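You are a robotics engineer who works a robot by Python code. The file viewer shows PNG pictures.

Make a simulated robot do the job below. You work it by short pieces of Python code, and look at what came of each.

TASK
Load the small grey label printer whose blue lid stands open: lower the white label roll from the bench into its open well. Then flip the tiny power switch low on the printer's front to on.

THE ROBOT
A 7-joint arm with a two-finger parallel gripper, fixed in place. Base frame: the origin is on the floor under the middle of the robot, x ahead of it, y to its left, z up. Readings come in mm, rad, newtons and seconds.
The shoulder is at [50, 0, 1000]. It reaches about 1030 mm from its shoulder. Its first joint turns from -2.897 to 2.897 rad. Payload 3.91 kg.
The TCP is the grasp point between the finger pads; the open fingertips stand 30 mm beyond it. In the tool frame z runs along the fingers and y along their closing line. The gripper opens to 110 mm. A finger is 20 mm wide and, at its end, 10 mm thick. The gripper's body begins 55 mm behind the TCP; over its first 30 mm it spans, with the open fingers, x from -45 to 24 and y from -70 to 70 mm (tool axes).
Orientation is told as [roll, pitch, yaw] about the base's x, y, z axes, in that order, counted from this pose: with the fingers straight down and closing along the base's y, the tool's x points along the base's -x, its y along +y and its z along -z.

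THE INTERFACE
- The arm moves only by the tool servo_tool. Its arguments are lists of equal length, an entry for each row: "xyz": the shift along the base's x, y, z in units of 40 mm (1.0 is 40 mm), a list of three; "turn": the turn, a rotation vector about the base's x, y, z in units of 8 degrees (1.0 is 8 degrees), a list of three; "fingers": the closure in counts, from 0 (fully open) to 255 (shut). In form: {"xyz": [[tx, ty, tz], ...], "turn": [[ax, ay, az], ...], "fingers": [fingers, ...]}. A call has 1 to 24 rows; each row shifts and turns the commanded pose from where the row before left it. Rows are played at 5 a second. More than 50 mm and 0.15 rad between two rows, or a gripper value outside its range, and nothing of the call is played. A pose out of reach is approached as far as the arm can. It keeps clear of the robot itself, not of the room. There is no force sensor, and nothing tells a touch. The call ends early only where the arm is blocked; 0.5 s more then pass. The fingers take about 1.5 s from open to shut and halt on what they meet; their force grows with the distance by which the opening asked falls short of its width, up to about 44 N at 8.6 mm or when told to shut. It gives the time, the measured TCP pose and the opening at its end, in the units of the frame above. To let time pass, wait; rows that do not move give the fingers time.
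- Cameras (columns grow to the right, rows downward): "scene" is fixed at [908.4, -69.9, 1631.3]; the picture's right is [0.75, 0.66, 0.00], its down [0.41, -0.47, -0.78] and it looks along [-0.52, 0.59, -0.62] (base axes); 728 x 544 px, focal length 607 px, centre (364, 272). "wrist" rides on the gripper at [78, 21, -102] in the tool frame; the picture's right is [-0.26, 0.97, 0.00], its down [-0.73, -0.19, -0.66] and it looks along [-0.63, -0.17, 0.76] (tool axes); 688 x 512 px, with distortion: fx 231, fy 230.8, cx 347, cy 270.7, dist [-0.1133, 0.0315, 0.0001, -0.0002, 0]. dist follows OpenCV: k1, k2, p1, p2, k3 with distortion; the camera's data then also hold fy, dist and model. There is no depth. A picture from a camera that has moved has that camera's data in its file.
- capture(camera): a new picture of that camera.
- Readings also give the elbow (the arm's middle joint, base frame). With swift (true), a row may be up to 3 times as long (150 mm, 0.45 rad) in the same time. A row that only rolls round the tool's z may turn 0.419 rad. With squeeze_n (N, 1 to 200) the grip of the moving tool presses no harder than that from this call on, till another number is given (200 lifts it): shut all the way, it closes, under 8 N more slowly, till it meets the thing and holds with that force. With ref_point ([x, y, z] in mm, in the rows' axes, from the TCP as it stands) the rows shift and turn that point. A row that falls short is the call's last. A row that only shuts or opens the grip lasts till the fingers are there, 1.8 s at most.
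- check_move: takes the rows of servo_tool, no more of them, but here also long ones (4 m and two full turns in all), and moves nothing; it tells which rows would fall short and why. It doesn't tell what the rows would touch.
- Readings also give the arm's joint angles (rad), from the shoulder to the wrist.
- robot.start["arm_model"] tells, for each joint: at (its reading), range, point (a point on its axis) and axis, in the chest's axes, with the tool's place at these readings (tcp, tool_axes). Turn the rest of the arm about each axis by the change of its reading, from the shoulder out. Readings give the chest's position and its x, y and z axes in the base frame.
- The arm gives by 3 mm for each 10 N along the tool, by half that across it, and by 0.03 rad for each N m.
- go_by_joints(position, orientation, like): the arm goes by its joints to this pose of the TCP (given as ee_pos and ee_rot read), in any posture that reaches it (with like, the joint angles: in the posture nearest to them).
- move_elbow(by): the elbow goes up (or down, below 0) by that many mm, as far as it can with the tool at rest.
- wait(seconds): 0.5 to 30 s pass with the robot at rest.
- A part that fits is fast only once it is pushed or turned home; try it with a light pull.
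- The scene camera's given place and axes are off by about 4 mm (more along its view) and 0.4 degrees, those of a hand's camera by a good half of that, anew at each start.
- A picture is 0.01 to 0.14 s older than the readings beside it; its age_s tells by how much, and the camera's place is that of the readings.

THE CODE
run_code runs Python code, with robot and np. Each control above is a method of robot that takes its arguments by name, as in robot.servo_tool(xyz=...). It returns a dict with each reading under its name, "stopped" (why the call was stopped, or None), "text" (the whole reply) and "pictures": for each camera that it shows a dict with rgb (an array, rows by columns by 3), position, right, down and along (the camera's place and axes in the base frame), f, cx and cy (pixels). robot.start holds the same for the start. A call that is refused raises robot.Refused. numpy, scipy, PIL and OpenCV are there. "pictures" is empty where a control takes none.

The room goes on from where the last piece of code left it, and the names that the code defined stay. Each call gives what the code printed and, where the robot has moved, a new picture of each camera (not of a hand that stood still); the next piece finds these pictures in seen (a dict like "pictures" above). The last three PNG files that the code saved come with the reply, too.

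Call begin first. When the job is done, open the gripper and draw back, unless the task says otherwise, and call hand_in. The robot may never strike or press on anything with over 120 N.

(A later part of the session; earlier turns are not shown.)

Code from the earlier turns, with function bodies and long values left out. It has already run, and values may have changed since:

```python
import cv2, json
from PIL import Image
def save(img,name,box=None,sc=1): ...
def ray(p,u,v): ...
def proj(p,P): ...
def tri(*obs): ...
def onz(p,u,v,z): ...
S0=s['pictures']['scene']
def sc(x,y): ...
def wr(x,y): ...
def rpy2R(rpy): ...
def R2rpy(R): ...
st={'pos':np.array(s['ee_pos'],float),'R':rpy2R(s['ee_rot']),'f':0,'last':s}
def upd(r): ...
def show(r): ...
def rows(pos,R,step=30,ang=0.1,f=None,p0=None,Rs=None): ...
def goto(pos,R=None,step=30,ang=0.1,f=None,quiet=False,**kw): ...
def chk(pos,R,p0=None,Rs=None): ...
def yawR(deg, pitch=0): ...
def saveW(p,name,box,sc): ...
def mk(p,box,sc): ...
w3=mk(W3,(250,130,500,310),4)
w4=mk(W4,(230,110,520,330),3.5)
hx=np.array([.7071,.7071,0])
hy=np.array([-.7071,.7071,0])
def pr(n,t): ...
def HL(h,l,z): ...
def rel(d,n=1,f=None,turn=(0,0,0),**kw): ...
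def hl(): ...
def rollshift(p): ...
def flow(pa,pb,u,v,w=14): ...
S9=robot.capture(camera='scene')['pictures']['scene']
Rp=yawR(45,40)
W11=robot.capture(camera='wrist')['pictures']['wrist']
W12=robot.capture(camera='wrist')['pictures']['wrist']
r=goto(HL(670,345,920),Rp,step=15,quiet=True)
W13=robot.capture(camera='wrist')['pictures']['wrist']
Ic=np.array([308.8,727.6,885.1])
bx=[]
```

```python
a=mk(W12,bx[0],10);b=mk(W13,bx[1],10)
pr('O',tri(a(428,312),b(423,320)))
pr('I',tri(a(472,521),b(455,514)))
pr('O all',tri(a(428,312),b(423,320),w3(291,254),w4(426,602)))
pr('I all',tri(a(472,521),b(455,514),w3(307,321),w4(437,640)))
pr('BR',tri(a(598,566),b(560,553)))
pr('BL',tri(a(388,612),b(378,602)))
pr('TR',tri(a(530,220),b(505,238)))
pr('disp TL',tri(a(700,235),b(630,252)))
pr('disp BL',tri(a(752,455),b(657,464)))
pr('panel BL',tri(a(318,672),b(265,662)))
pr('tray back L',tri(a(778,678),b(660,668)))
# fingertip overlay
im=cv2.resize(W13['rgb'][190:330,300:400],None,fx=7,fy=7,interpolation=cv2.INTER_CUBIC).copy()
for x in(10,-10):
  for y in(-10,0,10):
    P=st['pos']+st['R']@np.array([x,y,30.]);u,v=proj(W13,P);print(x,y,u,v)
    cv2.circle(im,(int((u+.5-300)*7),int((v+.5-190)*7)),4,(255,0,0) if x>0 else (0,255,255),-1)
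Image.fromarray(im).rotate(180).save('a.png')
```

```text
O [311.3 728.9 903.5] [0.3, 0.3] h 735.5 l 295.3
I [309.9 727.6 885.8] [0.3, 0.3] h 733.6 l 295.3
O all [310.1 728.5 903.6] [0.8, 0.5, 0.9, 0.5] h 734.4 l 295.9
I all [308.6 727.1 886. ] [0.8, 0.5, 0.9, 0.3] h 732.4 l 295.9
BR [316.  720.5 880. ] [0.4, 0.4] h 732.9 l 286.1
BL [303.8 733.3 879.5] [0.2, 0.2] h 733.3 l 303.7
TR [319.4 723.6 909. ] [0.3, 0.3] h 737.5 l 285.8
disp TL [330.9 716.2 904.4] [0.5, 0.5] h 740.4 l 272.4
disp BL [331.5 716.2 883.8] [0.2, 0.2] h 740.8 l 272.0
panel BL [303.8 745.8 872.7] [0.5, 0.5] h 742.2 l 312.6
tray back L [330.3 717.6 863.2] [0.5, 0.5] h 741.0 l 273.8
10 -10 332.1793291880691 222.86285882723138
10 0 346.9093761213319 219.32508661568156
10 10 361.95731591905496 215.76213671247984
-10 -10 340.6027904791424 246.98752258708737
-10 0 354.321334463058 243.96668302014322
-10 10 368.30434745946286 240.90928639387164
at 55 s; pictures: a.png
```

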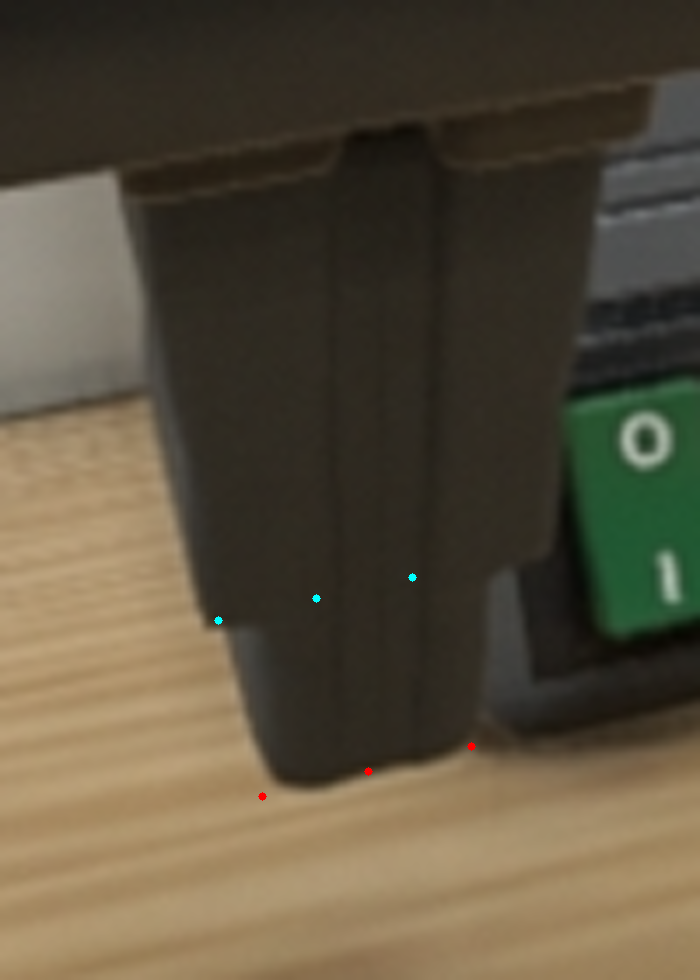

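```python
def edge():
    P=st['pos']+st['R']@np.array([-10,0,30.]);return np.array([P@hx,P@hy,P[2]])
r=goto(HL(675,295.5,910),Rp,step=15,quiet=True);print(hl(),edge())
r=goto(HL(695,295.5,901),Rp,step=6,quiet=True);r=robot.wait(seconds=0.5);upd(r);print(hl(),edge(),r['ee_rot'],r['joint angles'])
W14=robot.capture(camera='wrist')['pictures']['wrist']
saveW(W14,'a.png',(220,170,420,330),5)
S9=robot.capture(camera='scene')['pictures']['scene']
save(S9['rgb'],'b.png',(330,200,450,320),8)
```

```text
[674.2 295.1 909. ] [701.1 295.1 892.3]
[693.1 295.7 900.4] [720.1 295.8 883.9] [-0.006, -0.699, 0.795] [-1.588, 0.721, -0.344, 1.614, -0.572, 0.286, 1.108]
at 58 s; pictures: scene, wrist, a.png, b.png
```

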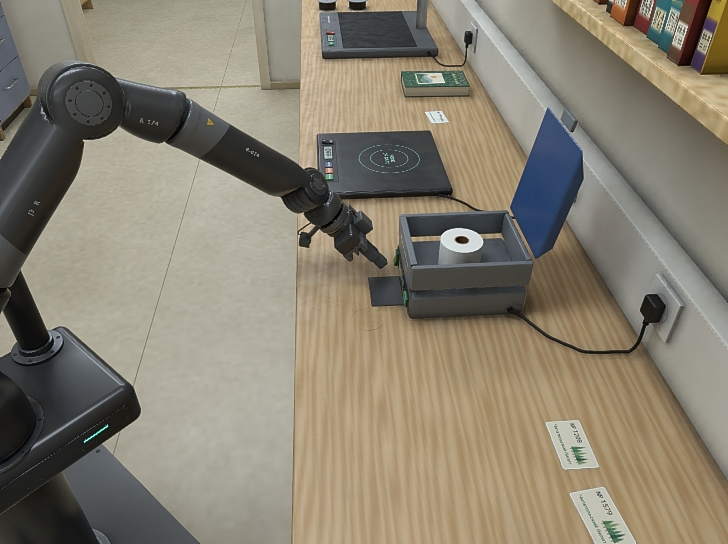

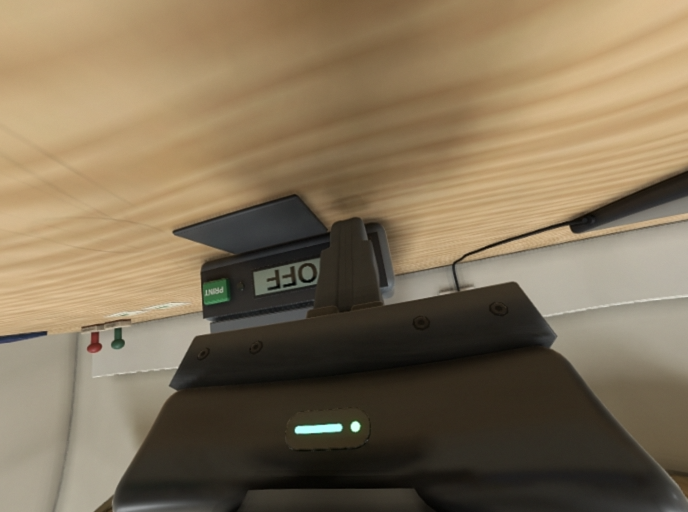

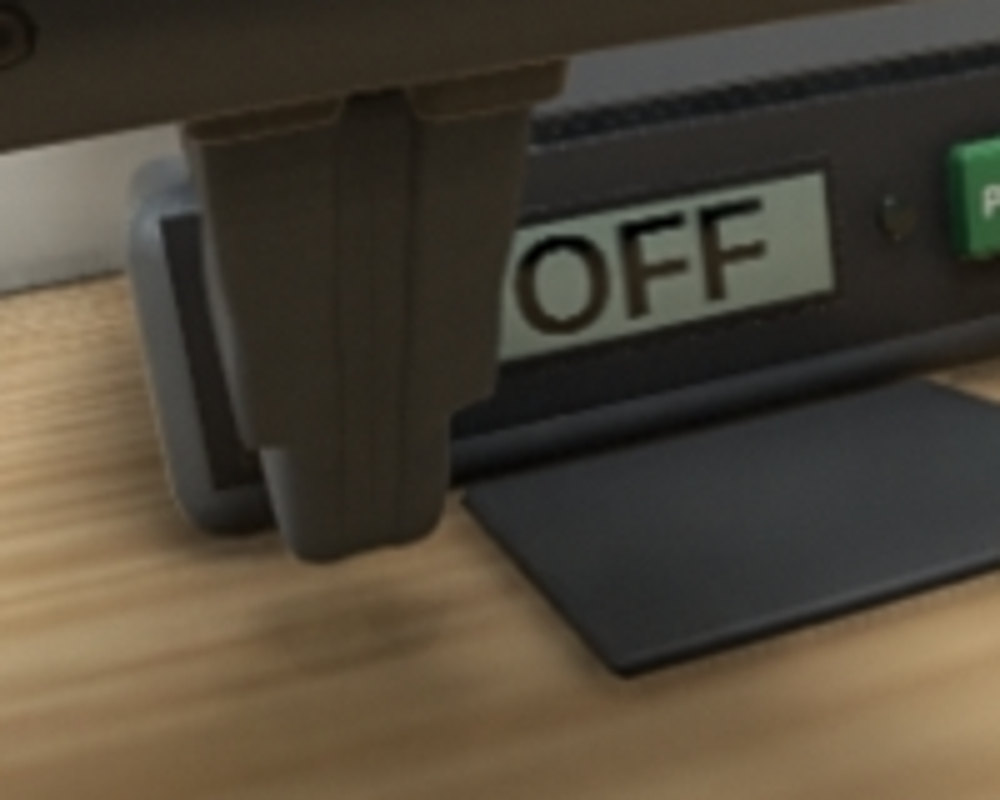

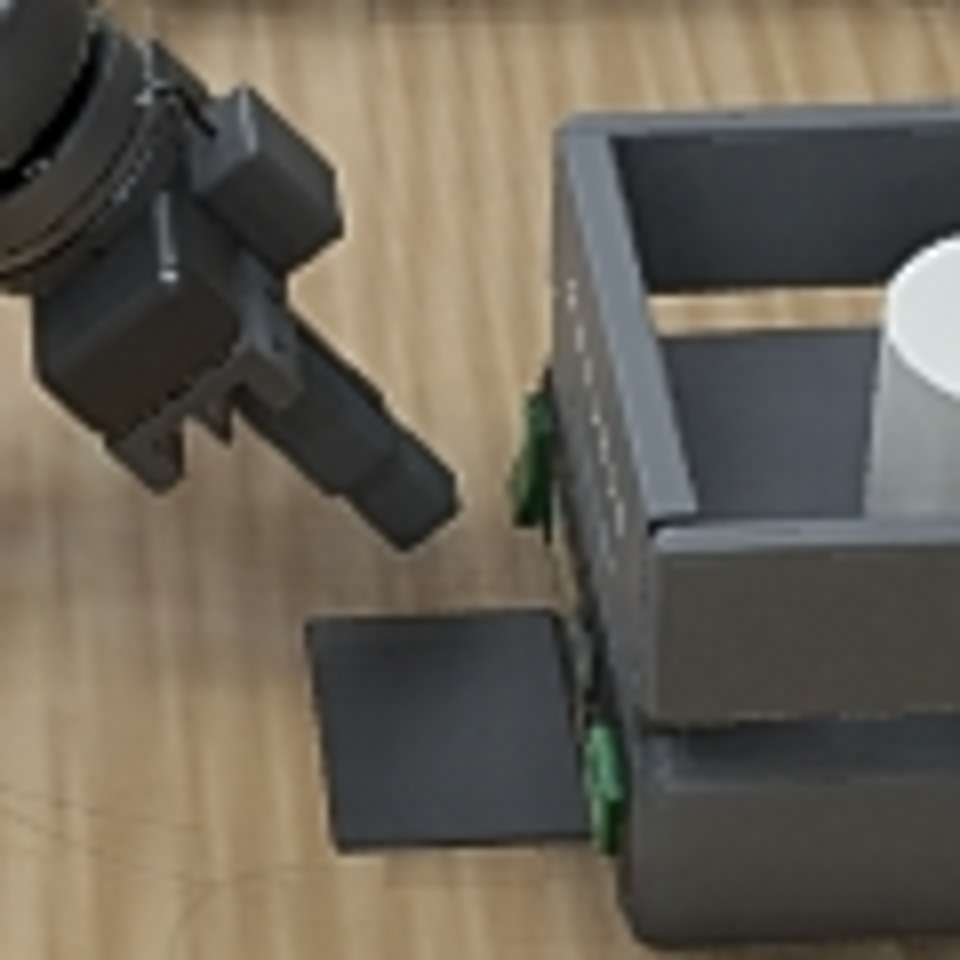

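```python
def gray(p): return cv2.cvtColor(p['rgb'],cv2.COLOR_RGB2GRAY).astype(np.float32)
def offscore(prev,p,c):
    u,v=c;T=gray(prev)[v-14:v+14,u-22:u+22]
    m=cv2.matchTemplate(gray(p)[v-30:v+30,u-38:u+38],T,cv2.TM_CCOEFF_NORMED);_,mx,_,(x,y)=cv2.minMaxLoc(m)
    return mx,(u+x-16,v+y-16)
e0=edge()[0];cum=0;prev=W14;c=(282,277)
steps=[5,4]+[1.5]*8
for i,d in enumerate(steps):
    r=rel(HL(d,0,1.0 if i==0 else 0),2 if d>2 else 1);cum+=d
    r=robot.wait(seconds=0.5);upd(r)
    p=robot.capture(camera='wrist')['pictures']['wrist']
    sco,c=offscore(prev,p,c);prev=p
    print('cmd',round(e0+cum,1),'edge',edge(),'score',round(sco,2),c,r['stopped'])
    if sco<0.8 or r['stopped'] or e0+cum-edge()[0]>4.5: break
saveW(p,'a.png',(180,170,420,330),4.5)
S9=robot.capture(camera='scene')['pictures']['scene']
save(S9['rgb'],'b.png',(330,200,450,320),8)
```

```text
cmd 725.1 edge [726.7 296.3 885.8] score 0.96 (279, 275) None
cmd 729.1 edge [728.5 296.  885.5] score 0.96 (277, 274) None
cmd 730.6 edge [729.6 295.9 885.1] score 0.99 (276, 274) None
cmd 732.1 edge [732.5 296.1 886. ] score 0.99 (275, 274) None
cmd 733.6 edge [734.3 297.4 886.1] score 0.98 (274, 274) None
cmd 735.1 edge [735.  295.5 885.9] score 0.72 (283, 270) None
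at 65 s; pictures: scene, wrist, a.png, b.png
```

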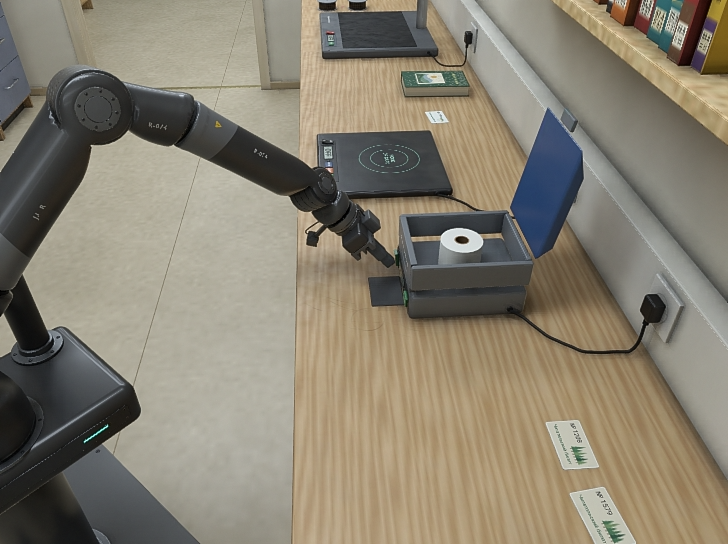

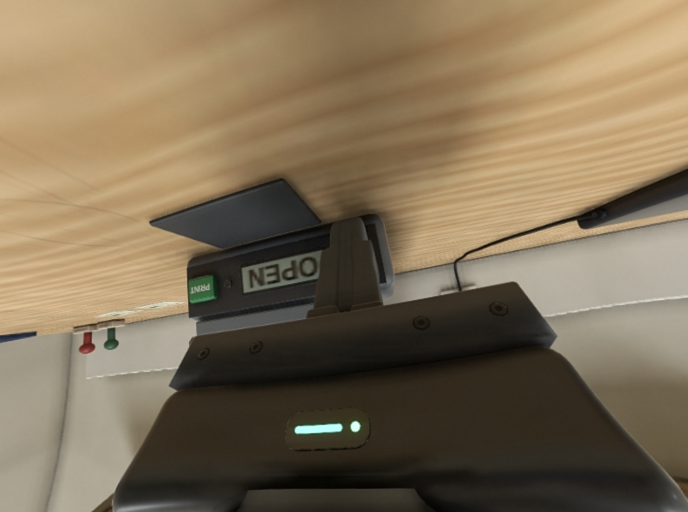

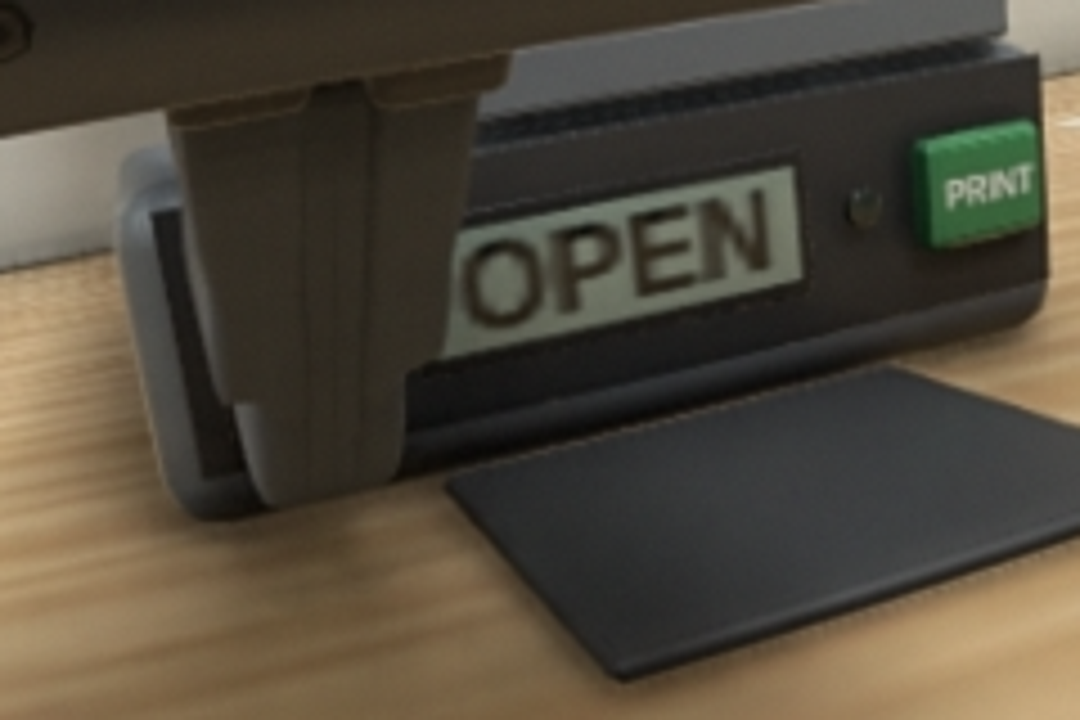

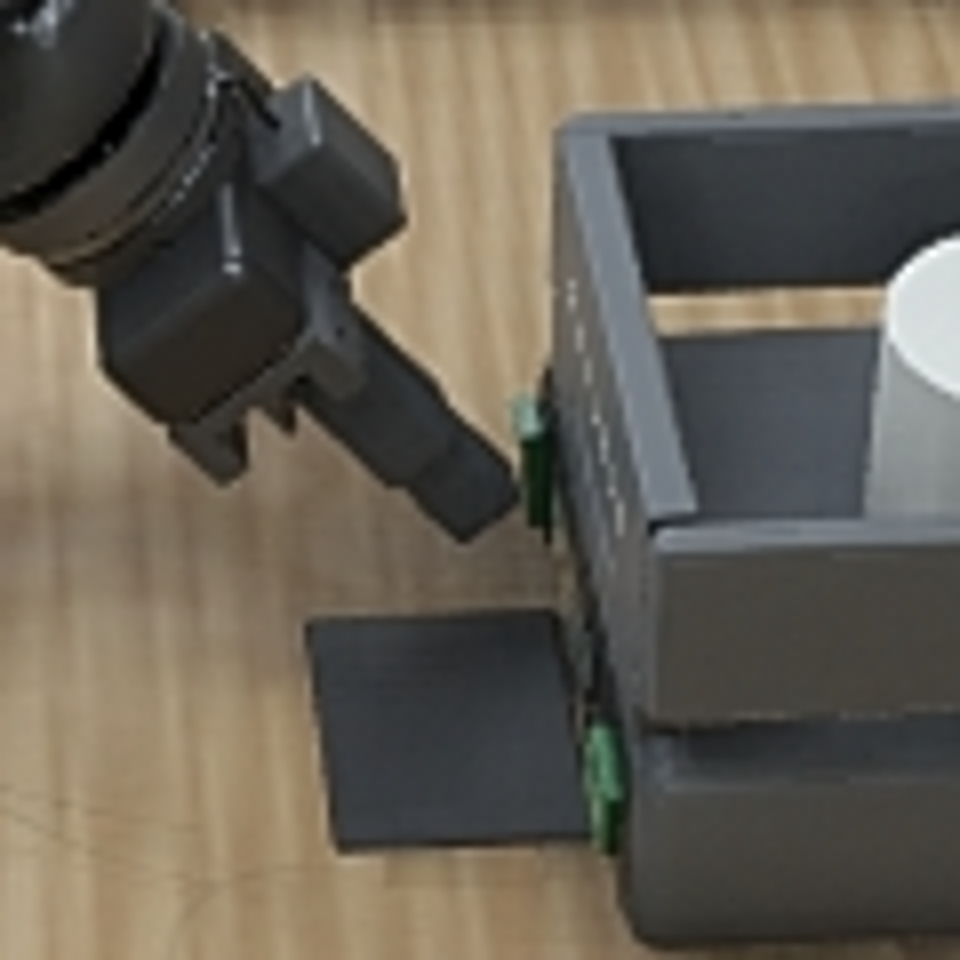

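```python
r=rel(HL(-25,0,0),3)
r=goto(HL(640,270,950),Rp,step=15,quiet=True)
r=rel([0,0,0],1,f=0,squeeze_n=200)
r=robot.wait(seconds=2);upd(r);show(r)
p=robot.capture(camera='wrist')['pictures']['wrist']
saveW(p,'a.png',(250,150,450,310),5)
r=goto(HL(590,230,1130),yawR(45,28),step=25)
r=robot.wait(seconds=3);upd(r)
p=robot.capture(camera='wrist')['pictures']['wrist']
saveW(p,'b.png',(250,130,450,310),5)
S9=robot.capture(camera='scene')['pictures']['scene']
save(S9['rgb'],'c.png',(350,90,610,340),4)
for nm,(u,v) in dict(front_corner=(412,267),back_corner=(530,262),lid_top=(549,112),tray=(372,303),cards=(570,440)).items(): print(nm,flow(S0,S9,u,v))
```

```text
t 71.5 pos [259.6, 642.9, 948.4] rot [-0.007, -0.7, 0.783] open 110.2 stopped None q [-1.688, 0.55, -0.422, 1.796, -0.6, 0.291, 1.136] elbow [36.9, 248.9, 1339.1]
t 73.5 pos [255.2, 580.1, 1131.5] rot [0.006, -0.489, 0.788] open 110.2 stopped None q [-1.408, 0.236, -0.122, 1.655, -0.267, 0.836, 0.644] elbow [76.7, 135.8, 1397.1]
front_corner (0.06, 0.0, 0.97)
back_corner (0.01, 0.01, 1.0)
lid_top (-0.01, 0.01, 1.0)
tray (-0.06, -0.01, 0.99)
cards (0.01, 0.01, 1.0)
at 77 s; pictures: scene, wrist, a.png, b.png, c.png
```

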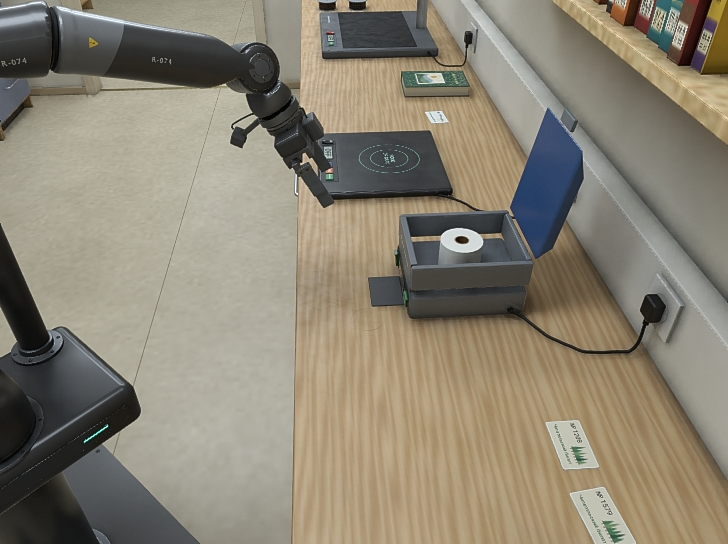

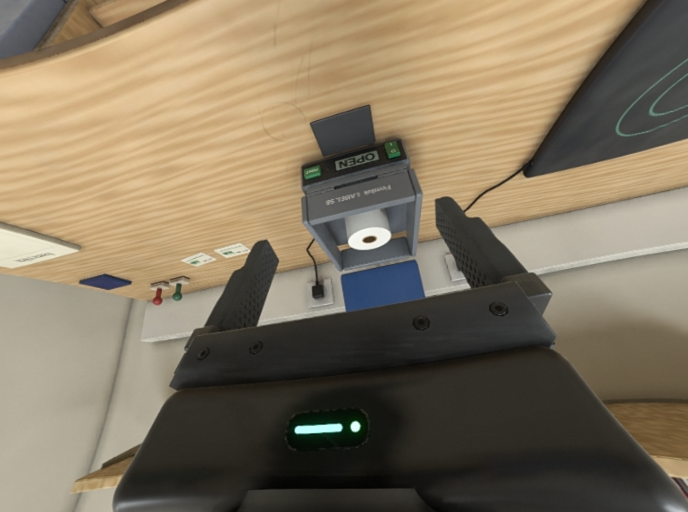

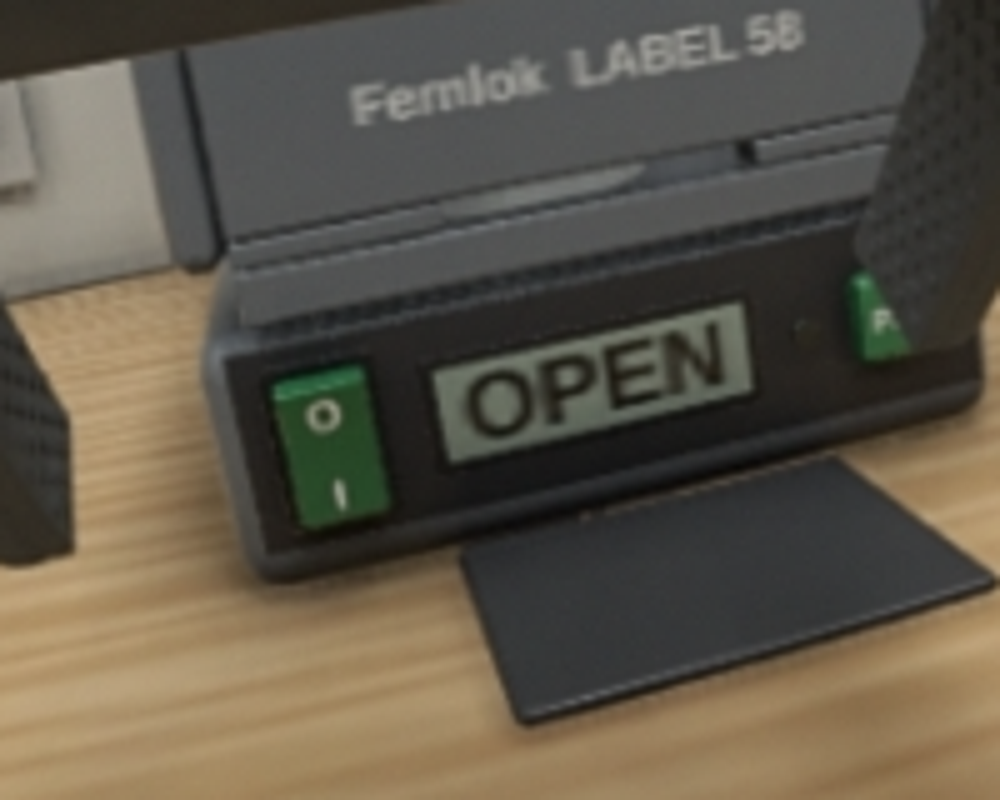

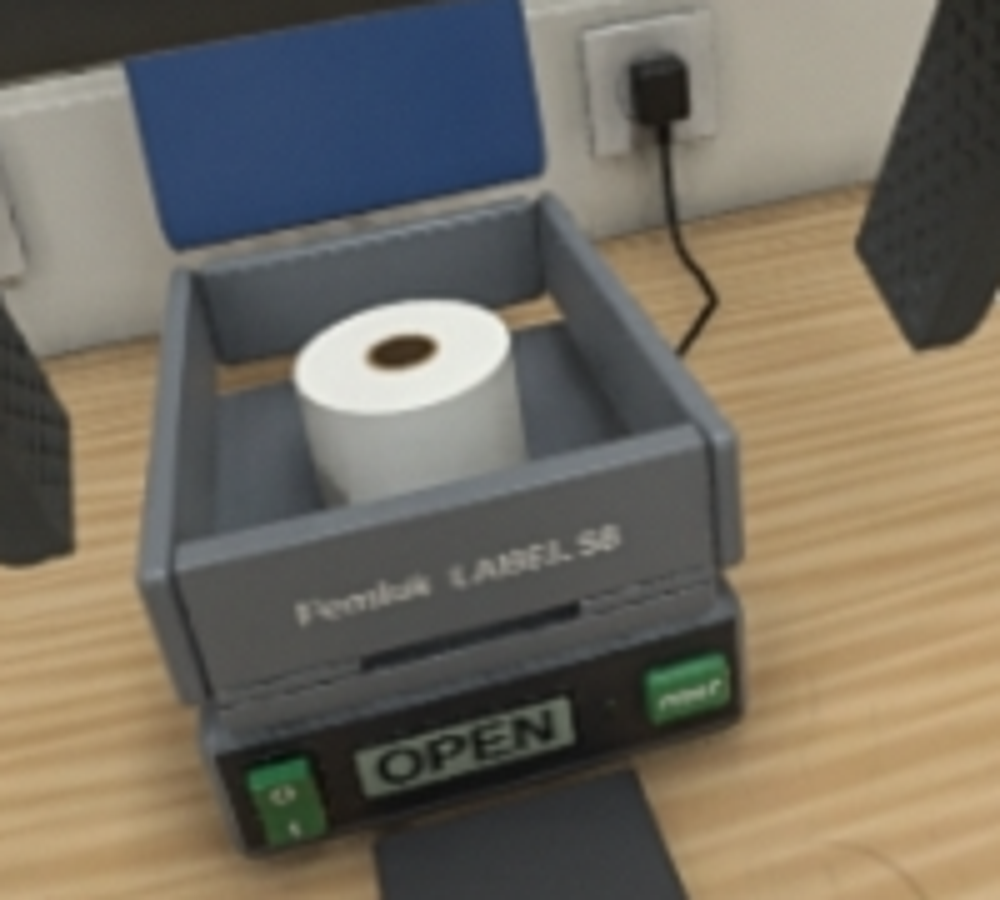

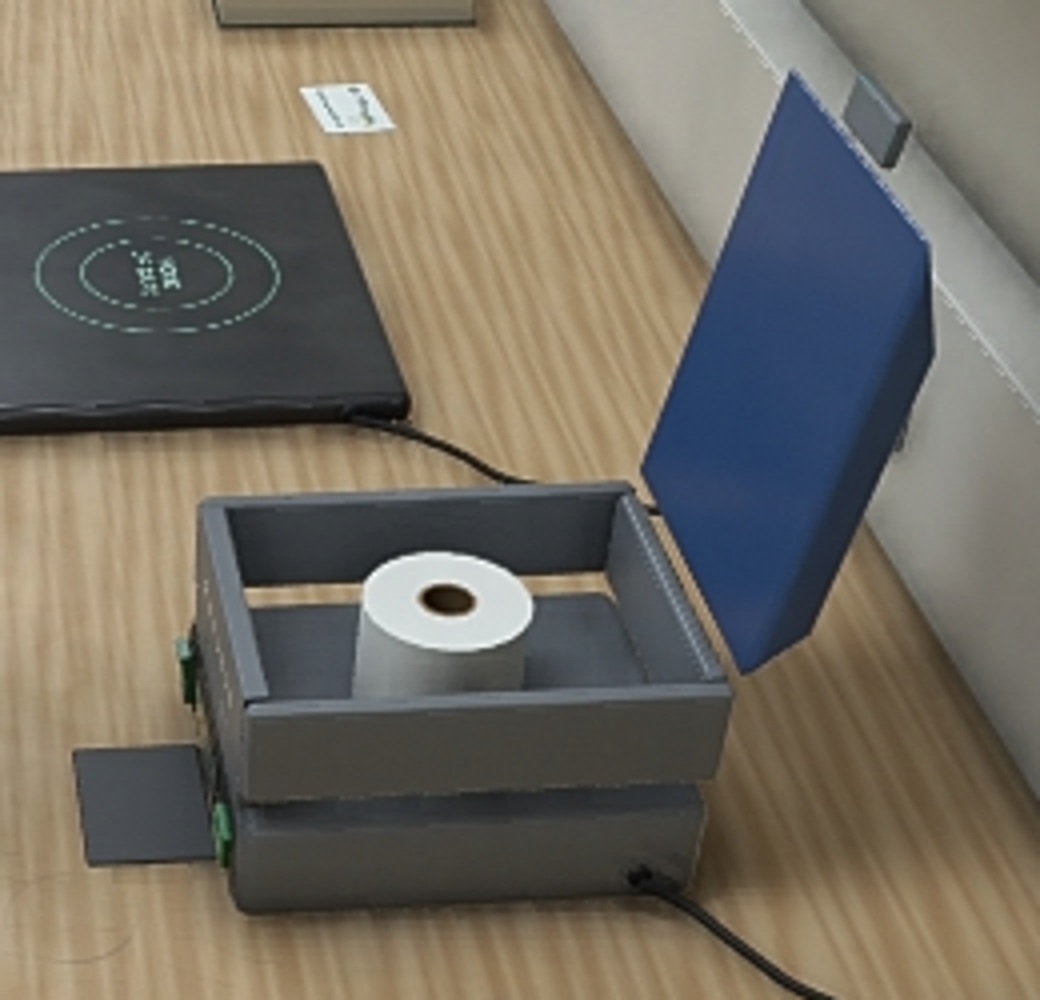

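Request:
hand_in()

```text
Handed in.
```

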